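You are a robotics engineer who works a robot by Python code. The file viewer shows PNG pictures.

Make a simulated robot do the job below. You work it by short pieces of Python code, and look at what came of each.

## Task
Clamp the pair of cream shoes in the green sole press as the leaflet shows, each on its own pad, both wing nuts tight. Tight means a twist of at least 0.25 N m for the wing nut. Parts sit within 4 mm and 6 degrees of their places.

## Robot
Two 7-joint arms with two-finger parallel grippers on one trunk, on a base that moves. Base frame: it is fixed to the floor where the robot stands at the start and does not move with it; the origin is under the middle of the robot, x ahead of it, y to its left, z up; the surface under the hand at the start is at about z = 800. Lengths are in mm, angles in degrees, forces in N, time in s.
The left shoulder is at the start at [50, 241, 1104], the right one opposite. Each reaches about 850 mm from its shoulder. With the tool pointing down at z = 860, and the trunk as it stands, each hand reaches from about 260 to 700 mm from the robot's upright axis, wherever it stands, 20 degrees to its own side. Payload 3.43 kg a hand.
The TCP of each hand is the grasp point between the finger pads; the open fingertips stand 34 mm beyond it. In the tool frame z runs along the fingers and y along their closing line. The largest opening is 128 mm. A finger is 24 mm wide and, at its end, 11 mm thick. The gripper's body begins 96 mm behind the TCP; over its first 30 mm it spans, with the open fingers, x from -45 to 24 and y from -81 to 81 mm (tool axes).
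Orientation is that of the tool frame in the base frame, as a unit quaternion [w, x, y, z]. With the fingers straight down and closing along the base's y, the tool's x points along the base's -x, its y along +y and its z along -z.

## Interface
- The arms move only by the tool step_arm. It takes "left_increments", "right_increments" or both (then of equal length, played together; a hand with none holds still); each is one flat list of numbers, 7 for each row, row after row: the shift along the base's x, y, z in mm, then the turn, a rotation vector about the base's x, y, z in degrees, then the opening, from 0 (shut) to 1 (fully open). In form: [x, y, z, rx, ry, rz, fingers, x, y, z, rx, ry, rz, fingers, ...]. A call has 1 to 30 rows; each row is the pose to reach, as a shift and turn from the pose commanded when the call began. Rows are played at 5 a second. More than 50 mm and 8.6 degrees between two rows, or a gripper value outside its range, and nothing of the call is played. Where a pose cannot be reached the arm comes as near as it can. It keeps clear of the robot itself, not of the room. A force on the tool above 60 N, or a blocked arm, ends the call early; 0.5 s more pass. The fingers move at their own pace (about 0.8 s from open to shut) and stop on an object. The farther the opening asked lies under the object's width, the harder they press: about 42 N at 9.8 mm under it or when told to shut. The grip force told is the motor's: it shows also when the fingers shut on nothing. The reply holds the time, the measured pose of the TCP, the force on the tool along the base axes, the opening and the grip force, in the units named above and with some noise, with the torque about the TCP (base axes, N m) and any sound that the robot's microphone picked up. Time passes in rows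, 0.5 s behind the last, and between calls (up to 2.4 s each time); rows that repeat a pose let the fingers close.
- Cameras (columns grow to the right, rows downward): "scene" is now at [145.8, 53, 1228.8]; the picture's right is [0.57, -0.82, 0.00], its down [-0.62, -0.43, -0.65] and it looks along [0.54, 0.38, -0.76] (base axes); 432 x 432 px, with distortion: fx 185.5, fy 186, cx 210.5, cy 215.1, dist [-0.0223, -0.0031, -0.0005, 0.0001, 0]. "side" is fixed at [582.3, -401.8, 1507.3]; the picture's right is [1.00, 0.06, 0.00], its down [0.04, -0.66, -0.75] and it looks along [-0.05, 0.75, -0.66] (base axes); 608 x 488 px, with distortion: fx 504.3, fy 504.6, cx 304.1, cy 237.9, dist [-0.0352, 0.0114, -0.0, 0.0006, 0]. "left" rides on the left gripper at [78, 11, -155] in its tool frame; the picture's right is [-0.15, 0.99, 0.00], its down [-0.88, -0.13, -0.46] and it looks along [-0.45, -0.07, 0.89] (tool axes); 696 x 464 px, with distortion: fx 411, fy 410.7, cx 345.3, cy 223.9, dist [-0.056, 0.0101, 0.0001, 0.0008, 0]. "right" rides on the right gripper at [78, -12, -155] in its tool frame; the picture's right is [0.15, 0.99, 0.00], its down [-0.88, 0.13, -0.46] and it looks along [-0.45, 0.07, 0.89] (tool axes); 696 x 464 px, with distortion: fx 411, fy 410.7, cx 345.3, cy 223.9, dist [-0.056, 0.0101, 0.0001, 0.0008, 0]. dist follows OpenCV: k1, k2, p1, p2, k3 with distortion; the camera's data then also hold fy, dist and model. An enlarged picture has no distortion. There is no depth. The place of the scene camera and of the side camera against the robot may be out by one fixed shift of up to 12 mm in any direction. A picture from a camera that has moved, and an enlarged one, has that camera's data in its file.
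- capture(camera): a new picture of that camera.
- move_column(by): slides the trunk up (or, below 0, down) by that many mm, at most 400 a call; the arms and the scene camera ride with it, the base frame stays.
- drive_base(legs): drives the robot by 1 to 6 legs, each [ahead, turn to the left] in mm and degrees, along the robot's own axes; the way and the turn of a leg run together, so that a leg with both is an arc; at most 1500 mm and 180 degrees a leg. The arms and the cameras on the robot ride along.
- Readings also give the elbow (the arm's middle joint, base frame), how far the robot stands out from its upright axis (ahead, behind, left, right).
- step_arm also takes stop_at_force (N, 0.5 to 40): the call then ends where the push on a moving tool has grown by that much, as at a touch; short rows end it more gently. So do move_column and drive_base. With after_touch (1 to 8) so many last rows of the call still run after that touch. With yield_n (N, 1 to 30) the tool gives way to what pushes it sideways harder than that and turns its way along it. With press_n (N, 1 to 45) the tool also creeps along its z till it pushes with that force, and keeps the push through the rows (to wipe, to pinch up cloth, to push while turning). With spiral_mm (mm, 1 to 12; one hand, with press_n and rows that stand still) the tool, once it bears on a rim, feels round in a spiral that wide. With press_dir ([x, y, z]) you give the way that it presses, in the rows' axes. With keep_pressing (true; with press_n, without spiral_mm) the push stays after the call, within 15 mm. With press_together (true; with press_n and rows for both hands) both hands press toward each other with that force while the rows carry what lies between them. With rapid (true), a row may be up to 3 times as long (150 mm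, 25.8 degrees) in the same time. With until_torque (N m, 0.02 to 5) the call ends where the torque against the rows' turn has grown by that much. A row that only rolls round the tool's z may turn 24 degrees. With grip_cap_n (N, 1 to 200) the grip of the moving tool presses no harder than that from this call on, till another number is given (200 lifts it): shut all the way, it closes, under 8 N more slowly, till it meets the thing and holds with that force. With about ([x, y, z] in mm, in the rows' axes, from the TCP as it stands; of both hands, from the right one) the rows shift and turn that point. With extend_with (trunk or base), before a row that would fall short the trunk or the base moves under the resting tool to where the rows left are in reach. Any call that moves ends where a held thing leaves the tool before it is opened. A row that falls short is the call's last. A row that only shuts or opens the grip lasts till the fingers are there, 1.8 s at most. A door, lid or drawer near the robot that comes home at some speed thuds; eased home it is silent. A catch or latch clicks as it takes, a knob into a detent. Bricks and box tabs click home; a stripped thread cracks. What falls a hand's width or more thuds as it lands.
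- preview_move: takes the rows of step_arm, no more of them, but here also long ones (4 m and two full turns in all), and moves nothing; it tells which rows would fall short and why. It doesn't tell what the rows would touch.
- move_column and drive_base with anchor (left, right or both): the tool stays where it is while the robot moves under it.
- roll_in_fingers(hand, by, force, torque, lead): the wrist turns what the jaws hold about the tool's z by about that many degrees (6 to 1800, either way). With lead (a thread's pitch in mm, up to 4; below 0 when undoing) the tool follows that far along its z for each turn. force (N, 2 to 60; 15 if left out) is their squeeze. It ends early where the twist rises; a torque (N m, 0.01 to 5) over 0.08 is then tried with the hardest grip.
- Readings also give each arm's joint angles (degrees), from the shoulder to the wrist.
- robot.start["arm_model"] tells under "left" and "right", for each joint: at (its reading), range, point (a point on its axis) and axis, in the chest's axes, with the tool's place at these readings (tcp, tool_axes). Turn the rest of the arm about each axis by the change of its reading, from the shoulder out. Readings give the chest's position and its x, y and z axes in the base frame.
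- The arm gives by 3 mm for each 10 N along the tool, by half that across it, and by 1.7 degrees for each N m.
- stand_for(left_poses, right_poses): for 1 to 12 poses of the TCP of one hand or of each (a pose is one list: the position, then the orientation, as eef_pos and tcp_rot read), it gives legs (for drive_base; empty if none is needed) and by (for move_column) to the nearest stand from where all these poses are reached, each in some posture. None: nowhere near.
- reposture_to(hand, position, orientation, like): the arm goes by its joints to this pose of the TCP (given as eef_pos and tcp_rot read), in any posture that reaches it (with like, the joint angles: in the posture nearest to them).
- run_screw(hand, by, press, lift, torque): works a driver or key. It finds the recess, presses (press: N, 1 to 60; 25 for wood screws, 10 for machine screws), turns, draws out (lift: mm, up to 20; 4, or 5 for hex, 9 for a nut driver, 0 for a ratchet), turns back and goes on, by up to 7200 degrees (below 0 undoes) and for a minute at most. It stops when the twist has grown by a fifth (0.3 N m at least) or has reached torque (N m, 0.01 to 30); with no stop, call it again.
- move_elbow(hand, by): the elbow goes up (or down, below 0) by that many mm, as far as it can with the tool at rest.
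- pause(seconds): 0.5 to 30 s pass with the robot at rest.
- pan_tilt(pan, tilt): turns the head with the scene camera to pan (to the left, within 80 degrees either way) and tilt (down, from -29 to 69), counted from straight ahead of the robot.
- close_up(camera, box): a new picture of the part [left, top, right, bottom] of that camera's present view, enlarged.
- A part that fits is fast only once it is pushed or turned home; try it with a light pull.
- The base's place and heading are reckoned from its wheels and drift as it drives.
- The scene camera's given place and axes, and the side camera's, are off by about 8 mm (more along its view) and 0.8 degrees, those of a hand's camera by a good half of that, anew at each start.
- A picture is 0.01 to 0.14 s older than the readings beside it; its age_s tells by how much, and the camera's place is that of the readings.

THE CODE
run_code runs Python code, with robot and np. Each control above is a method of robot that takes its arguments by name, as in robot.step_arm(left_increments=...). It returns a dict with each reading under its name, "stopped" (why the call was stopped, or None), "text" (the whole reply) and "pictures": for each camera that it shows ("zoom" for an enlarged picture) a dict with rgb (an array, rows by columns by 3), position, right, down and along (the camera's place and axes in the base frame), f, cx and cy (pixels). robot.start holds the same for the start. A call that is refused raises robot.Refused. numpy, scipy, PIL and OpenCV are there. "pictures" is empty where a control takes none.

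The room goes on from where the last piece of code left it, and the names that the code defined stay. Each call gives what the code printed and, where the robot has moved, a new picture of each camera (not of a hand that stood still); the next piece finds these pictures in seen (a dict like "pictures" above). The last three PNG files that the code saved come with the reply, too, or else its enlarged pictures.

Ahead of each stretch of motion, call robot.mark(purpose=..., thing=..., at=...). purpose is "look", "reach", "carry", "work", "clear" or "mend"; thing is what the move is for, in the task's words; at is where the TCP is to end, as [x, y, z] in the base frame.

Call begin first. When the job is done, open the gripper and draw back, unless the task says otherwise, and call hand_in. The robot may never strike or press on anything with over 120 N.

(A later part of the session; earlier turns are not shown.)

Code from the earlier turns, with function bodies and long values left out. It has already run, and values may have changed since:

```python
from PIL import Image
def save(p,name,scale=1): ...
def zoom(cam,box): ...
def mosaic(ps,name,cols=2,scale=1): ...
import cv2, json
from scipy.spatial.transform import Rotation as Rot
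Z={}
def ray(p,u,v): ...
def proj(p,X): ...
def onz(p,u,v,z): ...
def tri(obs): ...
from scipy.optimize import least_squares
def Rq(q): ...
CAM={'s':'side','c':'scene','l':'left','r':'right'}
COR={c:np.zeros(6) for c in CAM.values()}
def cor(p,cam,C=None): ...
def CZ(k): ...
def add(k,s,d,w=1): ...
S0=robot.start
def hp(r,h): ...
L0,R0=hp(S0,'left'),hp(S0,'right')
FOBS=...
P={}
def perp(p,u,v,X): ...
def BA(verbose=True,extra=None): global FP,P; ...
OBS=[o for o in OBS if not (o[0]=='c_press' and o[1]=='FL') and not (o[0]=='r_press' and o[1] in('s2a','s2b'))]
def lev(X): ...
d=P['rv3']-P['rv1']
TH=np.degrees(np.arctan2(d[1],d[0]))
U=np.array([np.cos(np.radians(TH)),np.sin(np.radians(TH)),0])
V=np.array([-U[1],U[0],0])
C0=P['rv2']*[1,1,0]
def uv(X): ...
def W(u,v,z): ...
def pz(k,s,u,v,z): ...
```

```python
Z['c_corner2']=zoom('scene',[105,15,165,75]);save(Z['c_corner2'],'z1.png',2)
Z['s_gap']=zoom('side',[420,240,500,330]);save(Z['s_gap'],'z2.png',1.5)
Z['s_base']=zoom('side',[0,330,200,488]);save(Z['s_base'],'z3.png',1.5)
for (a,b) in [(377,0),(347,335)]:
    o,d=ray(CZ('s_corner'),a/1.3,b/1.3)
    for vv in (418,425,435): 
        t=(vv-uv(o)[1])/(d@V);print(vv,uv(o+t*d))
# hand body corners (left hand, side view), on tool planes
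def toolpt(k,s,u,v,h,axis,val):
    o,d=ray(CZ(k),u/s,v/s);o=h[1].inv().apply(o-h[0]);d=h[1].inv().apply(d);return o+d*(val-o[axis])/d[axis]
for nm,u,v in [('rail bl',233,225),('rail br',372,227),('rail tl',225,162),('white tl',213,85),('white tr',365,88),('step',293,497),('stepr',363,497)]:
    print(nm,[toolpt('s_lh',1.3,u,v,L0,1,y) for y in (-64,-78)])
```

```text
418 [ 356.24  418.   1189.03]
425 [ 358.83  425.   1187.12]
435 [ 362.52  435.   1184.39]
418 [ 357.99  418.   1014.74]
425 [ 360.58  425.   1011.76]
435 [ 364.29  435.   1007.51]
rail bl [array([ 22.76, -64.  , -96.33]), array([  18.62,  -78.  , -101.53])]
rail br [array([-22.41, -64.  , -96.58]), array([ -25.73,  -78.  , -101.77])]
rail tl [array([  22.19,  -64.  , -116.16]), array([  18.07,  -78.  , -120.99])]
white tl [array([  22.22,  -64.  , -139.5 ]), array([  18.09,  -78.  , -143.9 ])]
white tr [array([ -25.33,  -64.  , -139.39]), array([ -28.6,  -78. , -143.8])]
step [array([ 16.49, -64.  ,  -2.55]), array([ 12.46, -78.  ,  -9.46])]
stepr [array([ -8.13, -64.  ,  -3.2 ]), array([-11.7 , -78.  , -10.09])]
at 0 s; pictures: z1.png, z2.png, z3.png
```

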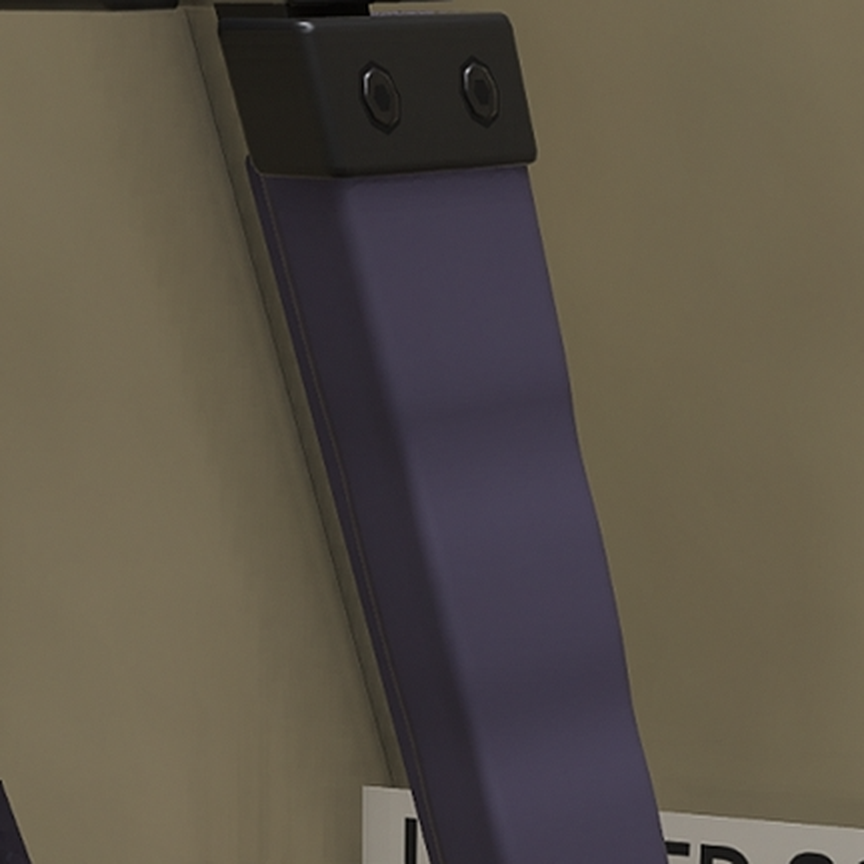

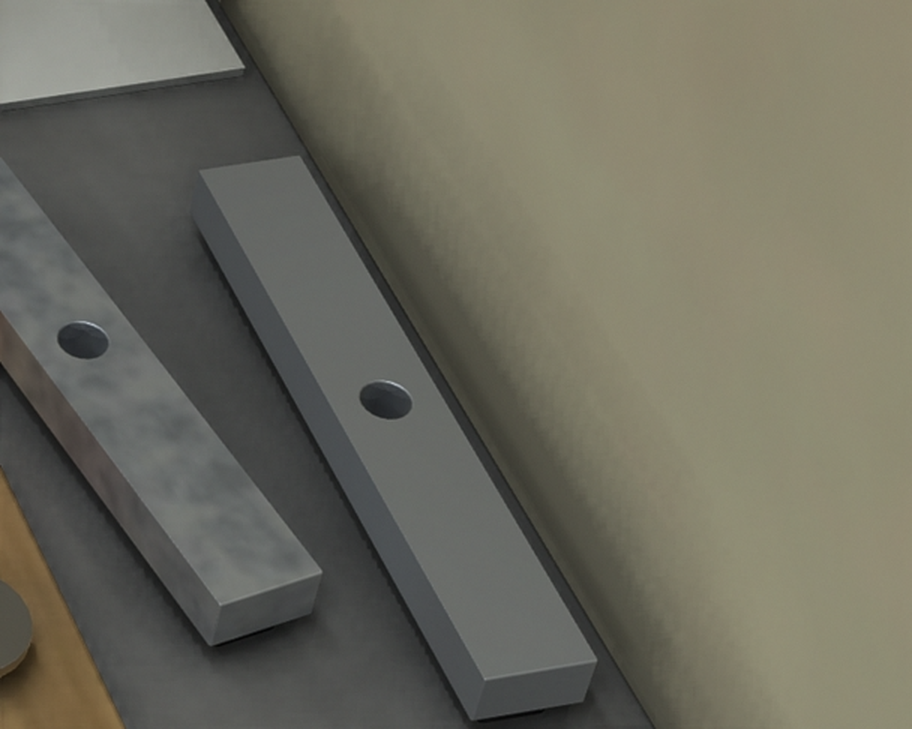

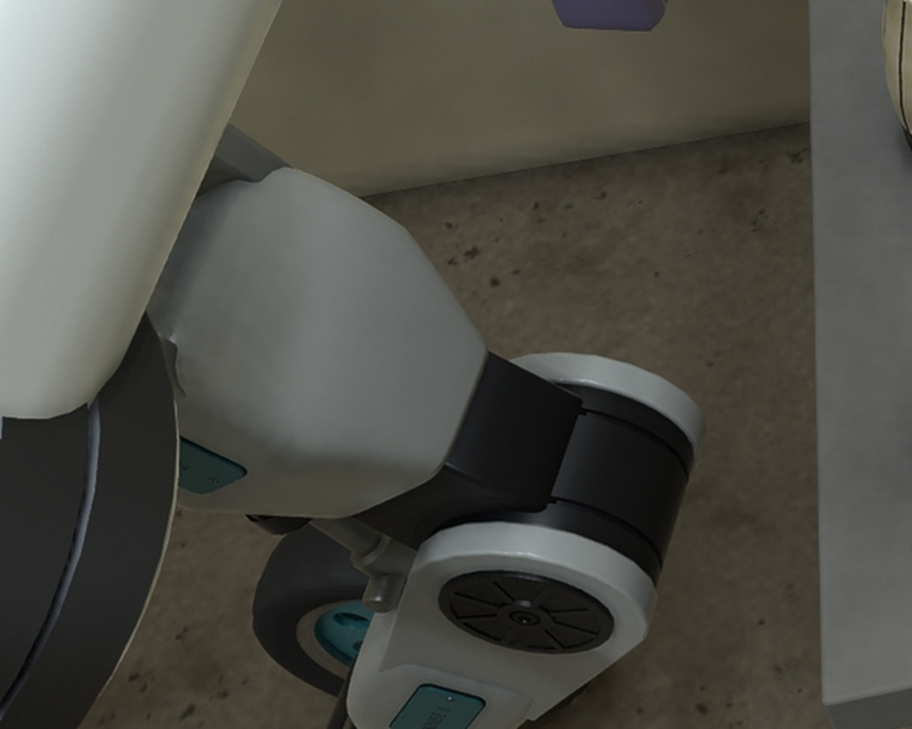

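```python
def plane2(p,a,b):
    o,d1=ray(p,*a);_,d2=ray(p,*b);n=np.cross(d1,d2);return n/np.linalg.norm(n),o
n1,o1=plane2(CZ('s_corner'),(377/1.3,0),(347/1.3,335/1.3));n2,o2=plane2(CZ('c_corner2'),(92.5,4),(196.5,392.5))
for z in(1000,1150):
    print(uv(np.linalg.solve(np.array([n1,n2,[0,0,1]]),[n1@o1,n2@o2,z])))
print('floor/wall',uv(pz('s_base',1.5,360,196,0)),uv(pz('s_base',1.5,808,123,0)))
RD=Rot.from_quat([0,1,0,0])
def Rtool(yaw,tilt=0):
    # yaw about z from the straight-down pose; tilt>0 points the fingers toward the back wall
    return Rot.from_rotvec(-V*np.radians(tilt))*Rot.from_euler('z',yaw,degrees=True)*RD
def q4(R): x,y,z,w=R.as_quat();return [float(w),float(x),float(y),float(z)]
def pose(X,R): return [float(a) for a in X]+q4(R)
for nm,X,R in [('red',W(0,206,845),Rtool(TH)),('blue',W(-12,341,845),Rtool(TH)),('shoeA',W(-60,-208,880),Rtool(TH)),('shoeB',W(40,-330,880),Rtool(TH)),('redslot',W(0,61,900),Rtool(TH)),
  ('bar1',W(265,-130,840),Rtool(TH+90)),('bar1b',W(265,-130,840),Rtool(TH-90)),('bar2',W(312,-161,840),Rtool(TH+90,20)),('bar2b',W(312,-161,840),Rtool(TH-90,20)),('sp1',W(211,-100,840),Rtool(TH)),('n2',W(211,-360,840),Rtool(TH)),('st2',W(68,0,1030),Rtool(TH))]:
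    for h in('left','right'):
        r=robot.stand_for(**{h+'_poses':[pose(X,R)]})
        print(nm,h,X,r and {k:v for k,v in r.items() if k in('legs','by')})
print(r)
```

```text
[ 359.3   421.19 1000.  ]
[ 357.04  419.11 1150.  ]
floor/wall [-642.46  420.55   -0.  ] [-298.16  419.03    0.  ]
red left [404.98 516.67 845.  ] {'legs': [], 'by': 0.0}
red right [404.98 516.67 845.  ] {'legs': [[0.0, 76.0], [309.2, 0.0], [0.0, -61.0]], 'by': 0.0}
blue left [358.89 644.12 845.  ] {'legs': [[75.0, 0.0]], 'by': 0.0}
blue right [358.89 644.12 845.  ] {'legs': [[0.0, -90.0], [-300.0, 0.0], [0.0, 150.0]], 'by': 0.0}
shoeA left [452.74 101.08 880.  ] {'legs': [], 'by': 0.0}
shoeA right [452.74 101.08 880.  ] {'legs': [[75.0, 0.0]], 'by': 0.0}
shoeB left [580.59   8.67 880.  ] {'legs': [[0.0, -45.0], [106.1, 0.0], [0.0, 45.0]], 'by': 0.0}
shoeB right [580.59   8.67 880.  ] {'legs': [[0.0, 45.0], [106.1, 0.0], [0.0, -45.0]], 'by': 0.0}
redslot left [442.02 376.48 900.  ] {'legs': [], 'by': 0.0}
redslot right [442.02 376.48 900.  ] {'legs': [[0.0, 76.0], [309.2, 0.0], [0.0, -76.0]], 'by': 0.0}
bar1 left [747.03 259.52 840.  ] {'legs': [[75.0, 0.0], [0.0, -60.0]], 'by': 0.0}
bar1 right [747.03 259.52 840.  ] {'legs': [[0.0, 63.4], [167.7, 0.0], [0.0, -3.4]], 'by': 0.0}
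bar1b left [747.03 259.52 840.  ] {'legs': [[75.0, 0.0], [0.0, -60.0]], 'by': 0.0}
bar1b right [747.03 259.52 840.  ] {'legs': [[0.0, 63.4], [167.7, 0.0], [0.0, -3.4]], 'by': 0.0}
bar2 left [800.39 241.56 840.  ] {'legs': [[75.0, 0.0], [0.0, -30.0]], 'by': 0.0}
bar2 right [800.39 241.56 840.  ] {'legs': [[0.0, 45.0], [212.1, 0.0], [0.0, -15.0]], 'by': 0.0}
bar2b left [800.39 241.56 840.  ] {'legs': [[75.0, 0.0], [0.0, -30.0]], 'by': 0.0}
bar2b right [800.39 241.56 840.  ] {'legs': [[0.0, 45.0], [212.1, 0.0], [0.0, -15.0]], 'by': 0.0}
sp1 left [687.15 274.73 840.  ] {'legs': [[75.0, 0.0], [0.0, -30.0]], 'by': 0.0}
sp1 right [687.15 274.73 840.  ] {'legs': [[0.0, 45.0], [212.1, 0.0], [0.0, -15.0]], 'by': 0.0}
n2 left [753.58  23.36 840.  ] {'legs': [[0.0, -53.1], [375.0, 0.0], [0.0, 53.1]], 'by': 0.0}
n2 right [753.58  23.36 840.  ] {'legs': [[0.0, 45.0], [212.1, 0.0], [0.0, -15.0]], 'by': 0.0}
st2 left [ 523.35  334.88 1030.  ] {'legs': [], 'by': 100.0}
st2 right [ 523.35  334.88 1030.  ] {'legs': [[0.0, 76.0], [309.2, 0.0], [0.0, -76.0]], 'by': 100.0}
{'stopped': None, 'text': 'legs: [[0.0, 76.0], [309.2, 0.0], [0.0, -76.0]]\nby: 100.0', 'legs': [[0.0, 76.0], [309.2, 0.0], [0.0, -76.0]], 'by': 100.0, 'pictures': {}}
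at 0 s; pictures: scene, side
```

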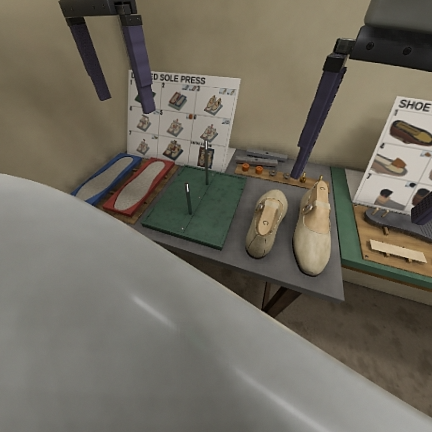

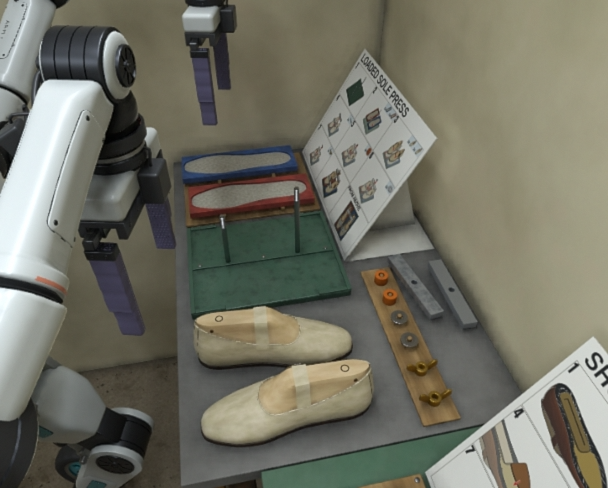

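```python
Z['c_leg']=zoom('scene',[200,230,432,432]);Z['r_leg']=zoom('right',[230,0,696,140]);Z['l_leg']=zoom('left',[0,0,320,140])
save(Z['c_leg'],'z1.png',2);mosaic([Z['r_leg'],Z['l_leg']],'z2.png',cols=1,scale=1.5)
def ony(k,s,u,v,y):
    o,d=ray(CZ(k),u/s,v/s);return o+d*(y-o[1])/d[1]
for y in(-60,-80,-100): print('knee',y,ony('s_base',1.5,522,612,y),ony('s_base',1.5,655,610,y),'far',ony('s_base',1.5,700,420,-y))
for y in (0,60): print('thigh',ony('s_base',1.5,487,352,y),ony('s_base',1.5,400,225,y),ony('s_base',1.5,290,168,y),ony('s_base',1.5,228,125,y))
print('wheel',pz('s_base',1.5,345,635,90),pz('s_base',1.5,252,600,90))
```

```text
knee -60 [254.63 -60.   706.09] [304.36 -60.   713.55] far [267.72  60.   622.23]
knee -80 [273.38 -80.   752.15] [320.24 -80.   759.18] far [254.37  80.   584.44]
knee -100 [ 292.13 -100.    798.2 ] [ 336.11 -100.    804.8 ] far [241.01 100.   546.64]
thigh [239.01   0.   776.15] [230.49   0.   854.97] [202.9    0.   885.24] [190.02   0.   907.62]
thigh [188.77  60.   668.77] [178.99  60.   759.23] [147.32  60.   793.98] [132.53  60.   819.67]
wheel [-102.37  187.49   90.  ] [-170.21  205.9    90.  ]
at 0 s; pictures: z1.png, z2.png
```

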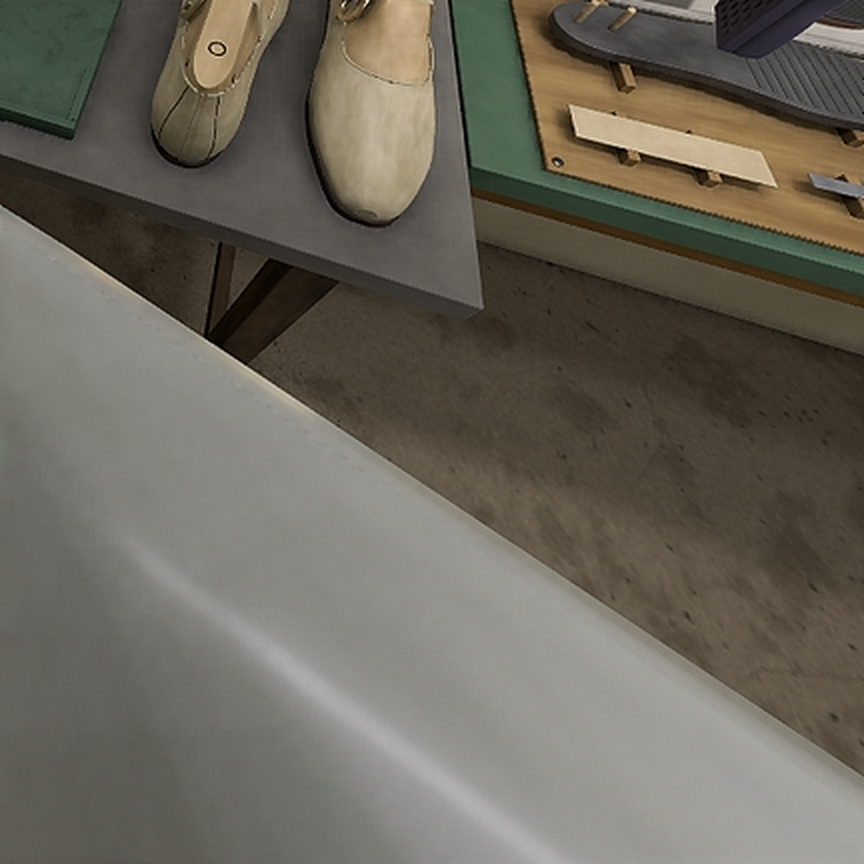

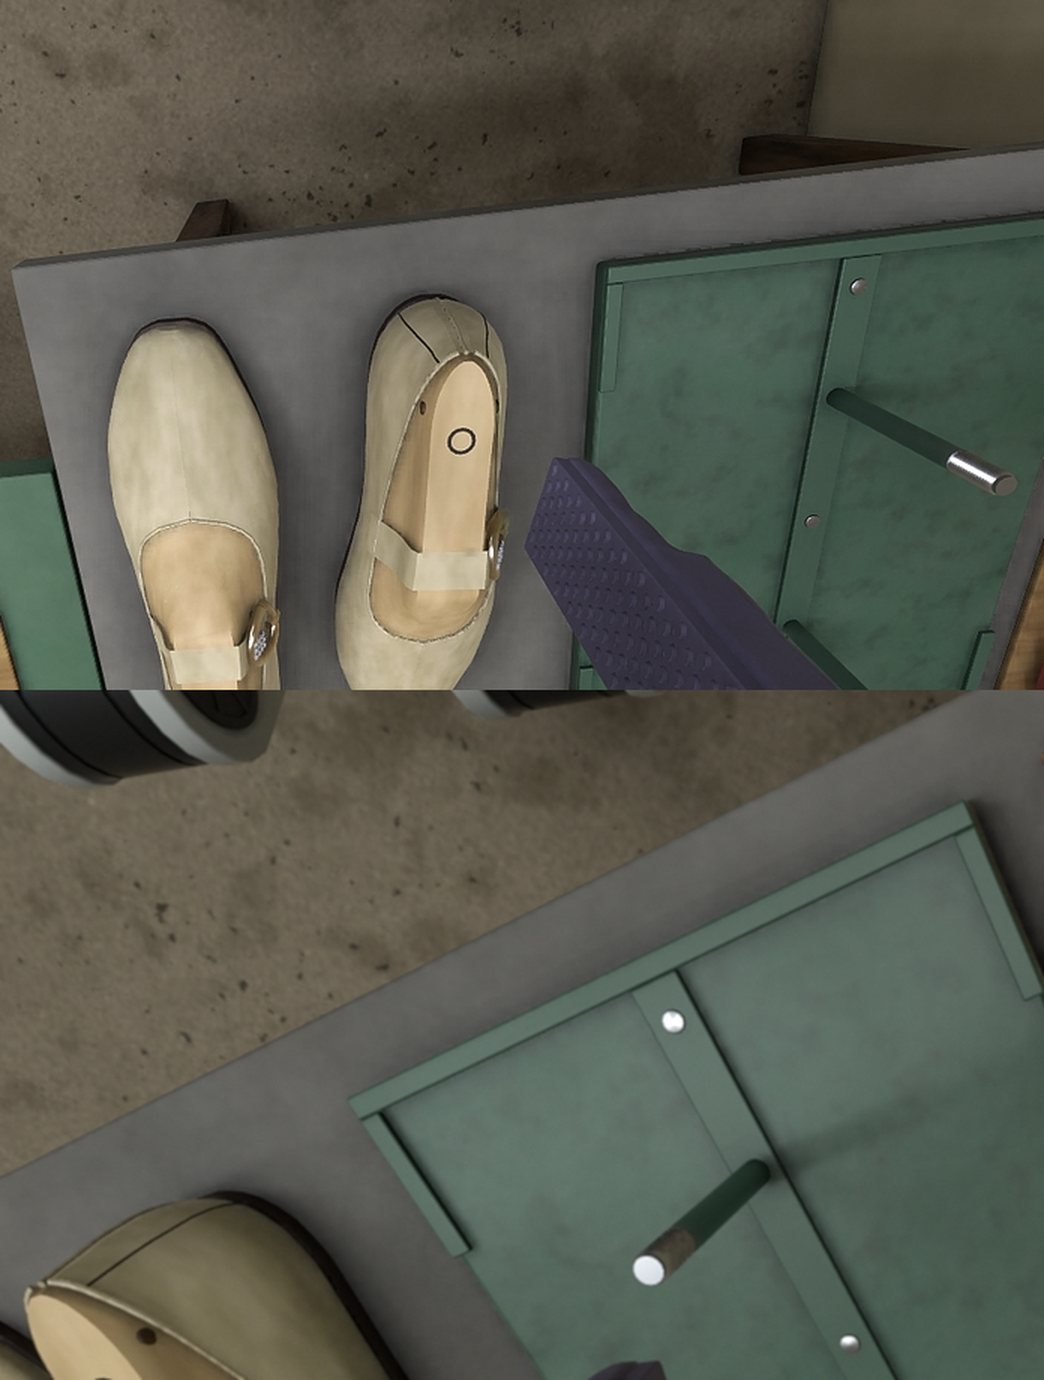

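```python
Z['r_shoes']=zoom('right',[255,95,495,340]);Z['r_A']=zoom('right',[370,95,490,315]);Z['l_shoes']=zoom('left',[0,120,180,350])
Z['r_Aa']=zoom('right',[380,100,480,215]);Z['r_Ab']=zoom('right',[375,200,475,315]);Z['r_Ba']=zoom('right',[270,112,370,227]);Z['r_Bb']=zoom('right',[270,220,370,335])
save(Z['r_shoes'],'z1.png',2);save(Z['l_shoes'],'z2.png',2)
print('legs',uv(pz('r_leg',1.5,215,203,0)),uv(pz('r_leg',1.5,745,150,0)), 'wheel?',pz('l_leg',1.5,490,25,90),pz('l_leg',1.5,490,25,180))
for z in(620,660,700): print('knee',pz('l_leg',1.5,90,95,z),pz('l_leg',1.5,240,70,z))
S=robot.start['pictures'];cs=cor(S['side'],'side');cc=cor(S['scene'],'scene')
for nm,a,b in [('leafTL',(364,49),(126,70)),('leafTR',(437,138),(241,78)),('leafBR',(344,261),(224,172)),('leaf2TL',(594,336),(394,95))]:
    X,e=tri([(cs,*a),(cc,*b)]);print(nm,uv(X),e)
def vert(k,s,top,u,v):
    o,d=ray(CZ(k),(u+.5)/s-.5,(v+.5)/s-.5);t=((top[:2]-o[:2])@d[:2])/(d[:2]@d[:2]);return (o+t*d)[2]
print('bar bottom',vert('s_parts',2,P['b4'],973,823),vert('s_parts',2,P['a4'],693,743),vert('c_parts',2.5,P['a4'],556,511))
print('pad bottom',vert('c_pads',2.5,P['rNR'],633,820),vert('s_press',2,P['rNR'],203,423),vert('s_press',2,P['rFR'],835,347))
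print('press bottom',vert('c_press',2.5,P['NR'],779,1038),vert('s_press',2,P['FR'],1019,817))
Z['s_c1']=zoom('side',[185,270,245,322]);Z['s_c2']=zoom('side',[305,235,365,305]);Z['c_c1']=zoom('scene',[200,220,232,252]);Z['c_c2']=zoom('scene',[168,215,200,247])
mosaic([Z['s_c1'],Z['s_c2'],Z['c_c1'],Z['c_c2']],'z3.png')
```

```text
legs [-113.55 -343.68    0.  ] [-101.35  348.37    0.  ] wheel? [146.86 -45.07  90.  ] [158.73  -7.92 180.  ]
knee [218.25 -14.52 620.  ] [218.15  56.77 620.  ]
knee [223.44  13.57 660.  ] [223.34  80.48 660.  ]
knee [228.62  41.66 700.  ] [228.54 104.18 700.  ]
leafTL [ 309.68  402.64 1062.75] [2.2, 2.2]
leafTR [ 308.59  -30.93 1066.67] [0.5, 0.5]
leafBR [157.08 -34.48 812.39] [3.1, 3.1]
leaf2TL [ 313.36 -458.36 1063.38] [2.3, 2.3]
bar bottom 808.3749401207467 808.1366071000672 807.6682628046512
pad bottom 816.7151311106117 817.6596108125718 815.718419608085
press bottom 802.5603364139913 801.4170566190148
at 0 s; pictures: z1.png, z2.png, z3.png
```

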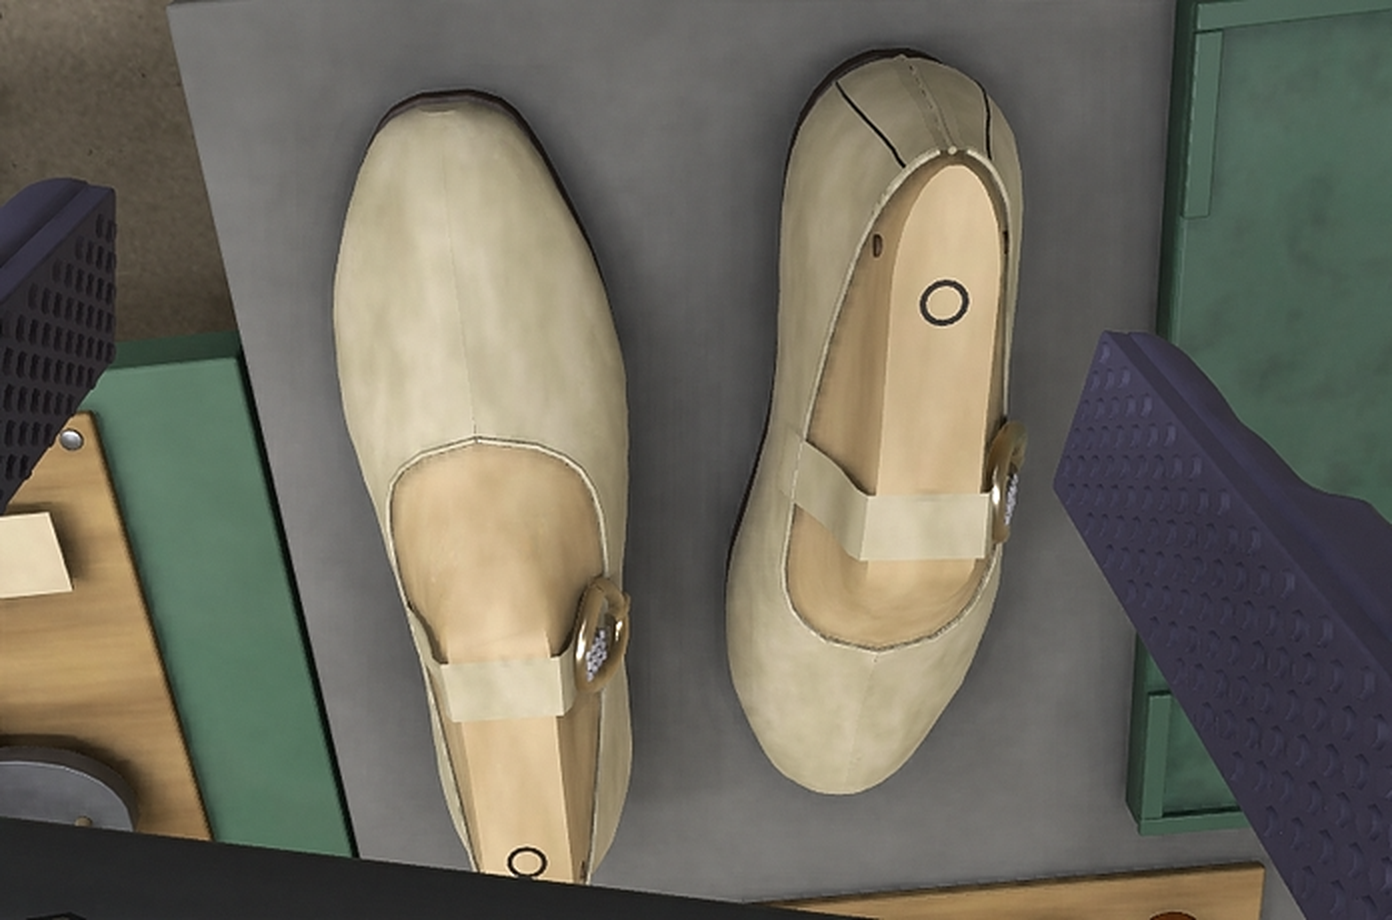

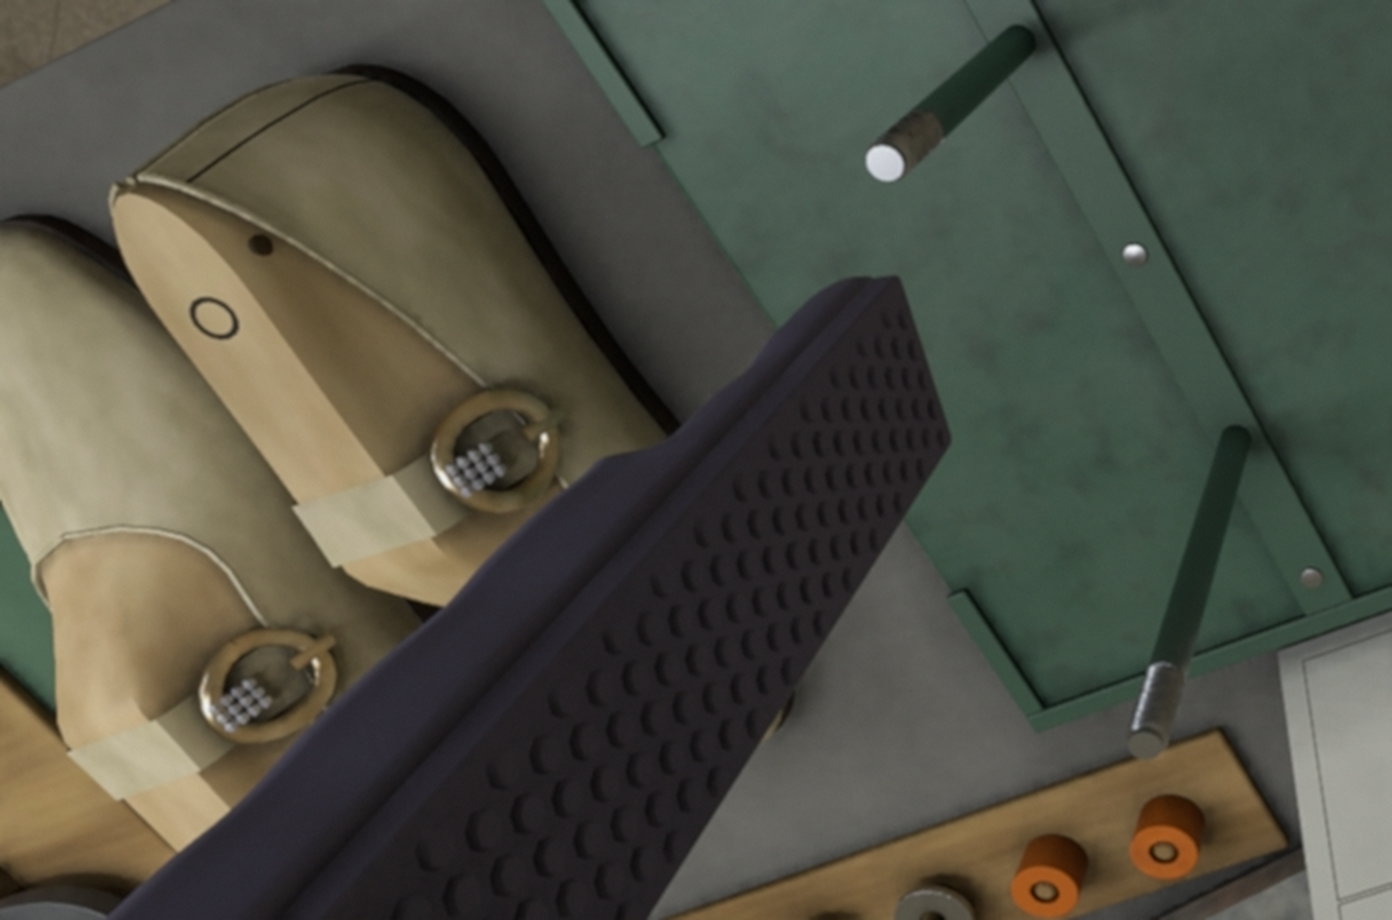

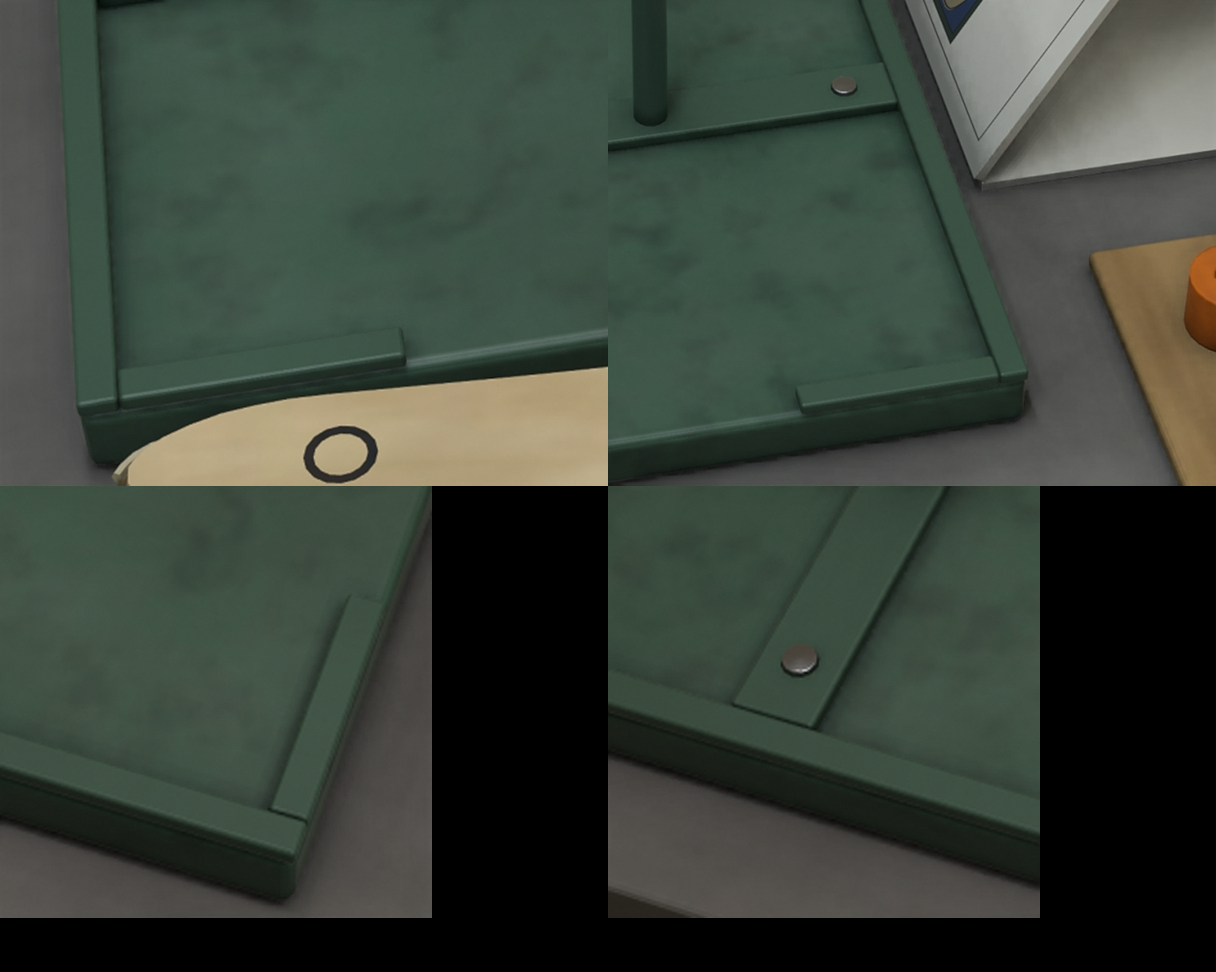

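```python
AM=robot.start['arm_model']
def fk(h,q):
    m=AM[h];R=np.eye(3);t=np.zeros(3);pts=[]
    for i in range(7):
        a=np.array(m['axis'][i],float);a/=np.linalg.norm(a);p=np.array(m['point'][i],float)
        pts.append(R@p+t)
        Ri=cv2.Rodrigues(a*np.radians(q[i]-m['at'][i]))[0]
        t=R@(p-Ri@p)+t;R=R@Ri
    return R@np.array(m['tcp'])+t,R@np.array(m['tool_axes']).T,np.array(pts)
def ik(h,X,R,q0,ez=None):
    rg=np.array(AM[h]['range'],float);Rm=R.as_matrix()
    def f(q):
        x,r,p=fk(h,q)
        e=[(x-X),cv2.Rodrigues(r@Rm.T)[0].ravel()*300,(q-q0)*0.002]
        if ez is not None:e.append([(p[3][2]-ez)*.02])
        return np.concatenate(e)
    s=least_squares(f,np.clip(q0,rg[:,0]+.1,rg[:,1]-.1),bounds=(rg[:,0],rg[:,1]),max_nfev=60)
    x,r,p=fk(h,s.x);return s.x,np.linalg.norm(s.fun[:6]),p[3]
qL=np.array(S0['left_joint angles'])
tasks=[('red',W(-10,206,852),Rtool(TH)),('blue',W(-22,341,852),Rtool(TH)),('blueUp',W(-10,0,1030),Rtool(TH)),('blueslot',W(-10,-61,852),Rtool(TH)),('shoeA',W(-65,-208,860),Rtool(TH-90+90)),('shoeB',W(45,-330,860),Rtool(TH)),
 ('bar1',W(265,-130,840),Rtool(TH+99)),('bar2',W(316,-161,840),Rtool(TH+90,18)),('sp1',W(211,-100,840),Rtool(TH)),('n2',W(211,-356,840),Rtool(TH)),('st2',W(68,0,1000),Rtool(TH)),('st1',W(-70,0,955),Rtool(TH)),('st1b',W(-70,0,935),Rtool(TH+90)),('st1c',W(-70,0,955),Rtool(TH-90))]
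def evalstance(x,y,hd,cz=1103.3,h='left',q0=qL,ez=120):
    Rb=Rot.from_euler('z',hd,degrees=True);o=np.array([x,y,cz])
    print('stance',x,y,hd,'axis uv',uv(o)[:2],'shoulder',uv(o+Rb.apply([50,241 if h=='left' else -241,0]))[:2])
    for nm,X,R in tasks:
        q,e,el=ik(h,Rb.inv().apply(X-o),Rb.inv()*R,q0,ez)
        print('  %-8s'%nm,q.round(0),'err %.1f'%e,'elbow',uv(o+Rb.apply(el)).round(0))
evalstance(150,0,0);evalstance(125,-25,-15)
```

```text
stance 150 0 0 axis uv [-378.52 -228.38] shoulder [-268.6    -8.15]
  red      [-66.  65.  71. 121.  83. -98.  22.] err 0.0 elbow [-294.  297. 1051.]
  blue     [-66.  60.  76.  99.  80. -99.  -5.] err 0.0 elbow [-315.  293. 1044.]
  blueUp   [-10. 112.  37. 128. 123. -96.  63.] err 0.0 elbow [-160.  257. 1224.]
  blueslot [-43. 124.  33. 136.  97. -63.  81.] err 0.0 elbow [ -72.  200. 1224.]
  shoeA    [-66. 147.  65. 133.  98. -67. 109.] err 11.1 elbow [  12.   77. 1205.]
  shoeB    [-66. 147.  65. 114. 103. -61.  90.] err 98.2 elbow [  12.   77. 1205.]
  bar1     [-66. 147.  44.  76. 119. -62. 143.] err 39.8 elbow [  14.   80. 1199.]
  bar2     [-66. 147.  45.  82.  99. -49. 149.] err 49.3 elbow [  14.   80. 1199.]
  sp1      [-65. 146.  43.  81. 118. -64.  47.] err 0.0 elbow [  11.   87. 1200.]
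  n2       [-66. 147.  58.  96. 108. -54.  70.] err 157.0 elbow [  13.   78. 1203.]
  st2      [-29. 115.  43. 115. 115. -91.  55.] err 0.0 elbow [-118.  236. 1224.]
  st1      [  8. 112.   9. 144. 118. -83.  67.] err 7.7 elbow [-193.  269. 1222.]
  st1b     [  4. 111.   8. 144. 114. -80. 157.] err 13.6 elbow [-185.  267. 1220.]
  st1c     [  8. 111.   9. 144. 118. -83. -23.] err 7.7 elbow [-193.  269. 1221.]
stance 125 -25 -15 axis uv [-409.07 -246.16] shoulder [-245.91  -61.88]
  red      [ 55. 136. -85. 116. 105. -62.   8.] err 0.0 elbow [-278.  223. 1224.]
  blue     [ 52. 133. -93.  90. 119. -61. -22.] err 0.0 elbow [-263.  224. 1224.]
  blueUp   [ 49. 123. -25. 130. 124. -96.  52.] err 0.0 elbow [-208.  222. 1223.]
  blueslot [ 11. 114. -26. 142.  94. -63.  73.] err 0.0 elbow [-108.  190. 1223.]
  shoeA    [-51. 130.  46. 143.  96. -64. 112.] err 0.0 elbow [  17.   52. 1224.]
  shoeB    [-65. 147.  57. 107. 106. -67.  94.] err 0.0 elbow [  46.  -51. 1208.]
  bar1     [-56. 141.  17.  72. 137. -58. 131.] err 0.0 elbow [  35.   -5. 1223.]
  bar2     [-55. 147.  13.  78. 125. -38. 136.] err 0.0 elbow [  33.  -31. 1236.]
  sp1      [-47. 128.  19.  90. 119. -59.  44.] err 0.0 elbow [  10.   68. 1223.]
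  n2       [-66. 147.  48.  82. 115. -61.  66.] err 54.0 elbow [  49.  -51. 1200.]
  st2      [ 31. 116. -20. 119. 116. -91.  47.] err 0.0 elbow [-149.  208. 1223.]
  st1      [ 55. 131. -44. 144. 120. -83.  50.] err 16.9 elbow [-257.  223. 1226.]
  st1b     [ 53. 130. -48. 144. 116. -80. 139.] err 23.0 elbow [-249.  223. 1227.]
  st1c     [ 55. 131. -44. 144. 120. -83. -40.] err 17.0 elbow [-257.  223. 1226.]
at 0 s; pictures: none, as the robot has not moved
```

```python
qR=np.array(S0['right_joint angles'])
def ikm(h,X,R,q0,margin=True):
    rg=np.array(AM[h]['range'],float);Rm=R.as_matrix();mid=rg.mean(1);hw=(rg[:,1]-rg[:,0])/2
    def f(q):
        x,r,p=fk(h,q)
        return np.concatenate([(x-X),cv2.Rodrigues(r@Rm.T)[0].ravel()*300,((q-mid)/hw)**3*.3])
    s=least_squares(f,np.clip(q0,rg[:,0]+.1,rg[:,1]-.1),bounds=(rg[:,0],rg[:,1]),max_nfev=80)
    x,r,p=fk(h,s.x);return s.x,np.linalg.norm(s.fun[:6]),p[3]
tR=[('shoeA',W(-65,-208,860),Rtool(TH+90-90)),('shoeB',W(45,-330,860),Rtool(TH)),('redslot',W(58,61,885),Rtool(TH)),('redUp',W(58,61,1040),Rtool(TH)),('blueslot',W(58,-61,885),Rtool(TH-180)),('blueslot+',W(58,-61,885),Rtool(TH+179)),
 ('bar1',W(265,-130,840),Rtool(TH+99)),('bar2',W(316,-161,840),Rtool(TH+90,18)),('sp1',W(211,-100,840),Rtool(TH)),('n2',W(211,-356,840),Rtool(TH)),('st2',W(68,0,1030),Rtool(TH)),('st1',W(-70,0,955),Rtool(TH)),('st1b',W(-70,0,935),Rtool(TH+90))]
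tL=[('red',W(-10,206,852),Rtool(TH)),('blue',W(-22,341,852),Rtool(TH)),('blueUp',W(-10,0,1030),Rtool(TH)),('blueslot',W(-10,-61,852),Rtool(TH))]
def evalstance(x,y,hd,cz=1103.3,h='left',q0=qL,tasks=tL):
    Rb=Rot.from_euler('z',hd,degrees=True);o=np.array([x,y,cz])
    print(h,'stance',x,y,hd,'axis uv',uv(o)[:2],'shoulder',uv(o+Rb.apply([50,241 if h=='left' else -241,0]))[:2])
    for nm,X,R in tasks:
        q,e,el=ikm(h,Rb.inv().apply(X-o),Rb.inv()*R,q0)
        print('  %-9s'%nm,q.round(0),'err %.1f'%e,'elbow',uv(o+Rb.apply(el)).round(0))
for st in[(140,90,28),(150,50,35)]:
    evalstance(*st,h='right',q0=qR,tasks=tR);evalstance(*st)
evalstance(0,0,0)
```

```text
right stance 140 90 28 axis uv [-365.19 -138.81] shoulder [-261.49 -362.03]
  shoeA     [ 79.  42. -81. 139. -94.  97. -70.] err 0.0 elbow [  16. -495. 1058.]
  shoeB     [  57.   65.  -54.  127.  -97.  102. -110.] err 0.0 elbow [ -73. -599. 1034.]
  redslot   [ 90.  -7. -86.  67. -92.  93. -93.] err 0.0 elbow [  23. -237. 1104.]
  redUp     [108. -10. -81.  56. -79. 105. -98.] err 0.0 elbow [   0. -223. 1197.]
  blueslot  [ 161.  -23. -147.  115. -164.  -29. -141.] err 94.4 elbow [-188. -210. 1364.]
  blueslot+ [ 161.  -23. -147.  115. -164.  -29. -140.] err 94.4 elbow [-188. -210. 1364.]
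  bar1      [ 119.   10. -147.   98.  -92.   35. -172.] err 150.3 elbow [  17. -342. 1239.]
  bar2      [ 116.   13. -147.   88.  -96.   38. -172.] err 84.3 elbow [  26. -353. 1222.]
  sp1       [  81.   14.  -78.   63. -103.   94. -120.] err 0.0 elbow [  46. -350. 1058.]
  n2        [  81.   54.  -81.   86.  -96.   91. -136.] err 0.0 elbow [ -17. -552. 1074.]
  st2       [103.   2. -77.  72. -81. 106. -94.] err 0.0 elbow [  30. -285. 1178.]
  st1       [ 96.   1. -80. 101. -82.  99. -65.] err 0.0 elbow [  35. -277. 1141.]
  st1b      [  91.    1.  -79.  102.  -86.  100. -155.] err 0.0 elbow [  37. -276. 1115.]
left stance 140 90 28 axis uv [-365.19 -138.81] shoulder [-371.53  107.24]
  red       [-50. 138.  35. 112. 111. -58.  37.] err 0.0 elbow [-227.  344. 1243.]
  blue      [-44. 127.  22. 101. 114. -60.  12.] err 0.0 elbow [-284.  377. 1230.]
  blueUp    [-63. 147.  90. 111. 116. -91.  66.] err 40.5 elbow [-170.  311. 1225.]
  blueslot  [-66. 147.  66. 124. 101. -60.  72.] err 98.0 elbow [-163.  314. 1206.]
right stance 150 50 35 axis uv [-365.74 -180.04] shoulder [-235.61 -388.95]
  shoeA     [ 79.  41. -82. 139. -94.  97. -62.] err 0.0 elbow [  58. -480. 1061.]
  shoeB     [  62.   70.  -61.  132.  -95.   98. -101.] err 0.0 elbow [ -31. -618. 1055.]
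  redslot   [ 90.  -5. -86.  64. -92.  93. -90.] err 0.0 elbow [  36. -238. 1105.]
  redUp     [110.  -9. -87.  53. -74. 102. -96.] err 0.0 elbow [   8. -228. 1209.]
  blueslot  [ 162.  -23. -147.  117. -164.  -28. -134.] err 106.2 elbow [-186. -231. 1366.]
  blueslot+ [ 162.  -23. -147.  117. -164.  -28. -133.] err 106.2 elbow [-186. -231. 1366.]
  bar1      [ 118.   17. -143.   98.  -90.   42. -172.] err 139.5 elbow [  48. -367. 1229.]
  bar2      [ 117.   17. -147.   89.  -94.   41. -172.] err 73.4 elbow [  50. -369. 1223.]
  sp1       [  81.   19.  -79.   66. -101.   94. -114.] err 0.0 elbow [  71. -366. 1059.]
  n2        [  78.   61.  -79.   93.  -96.   91. -128.] err 0.0 elbow [   9. -578. 1073.]
  st2       [103.   4. -78.  71. -81. 106. -90.] err 0.0 elbow [  48. -287. 1179.]
  st1       [ 95.   1. -79.  98. -84. 101. -62.] err 0.0 elbow [  50. -270. 1134.]
  st1b      [  88.    0.  -76.   99.  -90.  104. -152.] err 0.0 elbow [  50. -266. 1098.]
left stance 150 50 35 axis uv [-365.74 -180.04] shoulder [-402.02   63.41]
  red       [-58. 142.  43. 101. 112. -62.  27.] err 0.0 elbow [-257.  310. 1224.]
  blue      [-54. 136.  30.  87. 120. -62.   1.] err 0.0 elbow [-291.  328. 1222.]
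  blueUp    [-65. 147.  90. 109. 114. -90.  57.] err 50.2 elbow [-225.  291. 1220.]
  blueslot  [-66. 147.  66. 123. 101. -60.  64.] err 104.0 elbow [-220.  294. 1206.]
left stance 0 0 0 axis uv [-523.54 -190.05] shoulder [-413.63   30.17]
  red       [-26. 107.  10.  95. 104. -71.  23.] err 0.0 elbow [-280.  301. 1179.]
  blue      [ -8.  82.  15.  78.  81. -95.   1.] err 0.0 elbow [-321.  324. 1064.]
  blueUp    [-30. 136.  35.  96. 128. -82.  44.] err 0.0 elbow [-234.  198. 1294.]
  blueslot  [-56. 140.  39. 102. 113. -60.  60.] err 0.0 elbow [-160.  158. 1229.]
at 0 s; pictures: none, as the robot has not moved
```

```python
from PIL import ImageDraw
def ortho(p,u0,u1,v0,v1,z,res=4,grid=10,Wf=None):
    # image: up = +u, left = +v
    us=np.arange(u1,u0,-1/res)-.5/res;vs=np.arange(v1,v0,-1/res)-.5/res
    uu,vv=np.meshgrid(us,vs,indexing='ij')
    X=C0+uu[...,None]*U+vv[...,None]*V+[0,0,z]
    m=proj(p,X.reshape(-1,3)).reshape(*uu.shape,2).astype(np.float32)
    im=Image.fromarray(cv2.remap(np.asarray(p['rgb']).astype(np.uint8),m[...,0],m[...,1],cv2.INTER_CUBIC))
    d=ImageDraw.Draw(im,'RGBA')
    if grid:
        for a in np.arange(np.ceil(u0/grid)*grid,u1,grid): y=(u1-a)*res;d.line([0,y,im.width,y],fill=(255,255,0,50));d.text((1,y-10),'%d'%a,fill=(255,255,0,255))
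        for a in np.arange(np.ceil(v0/grid)*grid,v1,grid): x=(v1-a)*res;d.line([x,0,x,im.height],fill=(255,255,0,50));d.text((x+1,1),'%d'%a,fill=(255,255,0,255))
    return np.array(im)
def gam(a,g=.7): return (255*(np.asarray(a)/255.)**g).astype(np.uint8)
mosaic([gam(ortho(CZ('l_press'),-155,155,-125,125,819,3.6)),gam(ortho(CZ('c_press'),-155,155,-125,125,819,3.6))],'z1.png')
mosaic([gam(ortho(CZ('l_pads'),-160,150,145,400,829.5,3.5)),gam(ortho(CZ('s_press'),-160,150,145,400,829.5,3.5))],'z2.png')
print('strip',[uv(pz('c_c2',1,u,v,819)) for u,v in[(125,217),(204,241),(247,2),(338,2)]])
print('lip',[uv(pz('c_c1',1,u,v,819)) for u,v in[(272,322),(350,110),(305,334),(381,117)]],[uv(pz('s_c2',1,u,v,819)) for u,v in[(190,386),(382,356),(195,403)]])
print('floor',vert('s_c1',1,pz('s_c1',1,405,355,819),406,365),vert('s_c2',1,pz('s_c2',1,196,403,819),195,415))
r=robot.preview_move(left_increments=[0,100,-100,0,0,14,.9]);print(r)
```

```text
strip [array([-138.3 ,    8.88,  819.  ]), array([-138.43,   -8.47,  819.  ]), array([-78.58,   9.34, 819.  ]), array([-72.17,  -9.06, 819.  ])]
lip [array([-138.44, -111.74,  819.  ]), array([ -85.83, -111.56,  819.  ]), array([-138.9 , -118.37,  819.  ]), array([ -85.46, -117.94,  819.  ])] [array([  86.79, -111.87,  819.  ]), array([ 139.5 , -111.68,  819.  ]), array([  86.72, -118.08,  819.  ])]
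floor 816.1386036170612 814.3369162652532
{'stopped': None, 'text': 'every row is in reach', 'every row is in reach': '', 'pictures': {}}
at 0 s; pictures: scene, side, z1.png, z2.png
```

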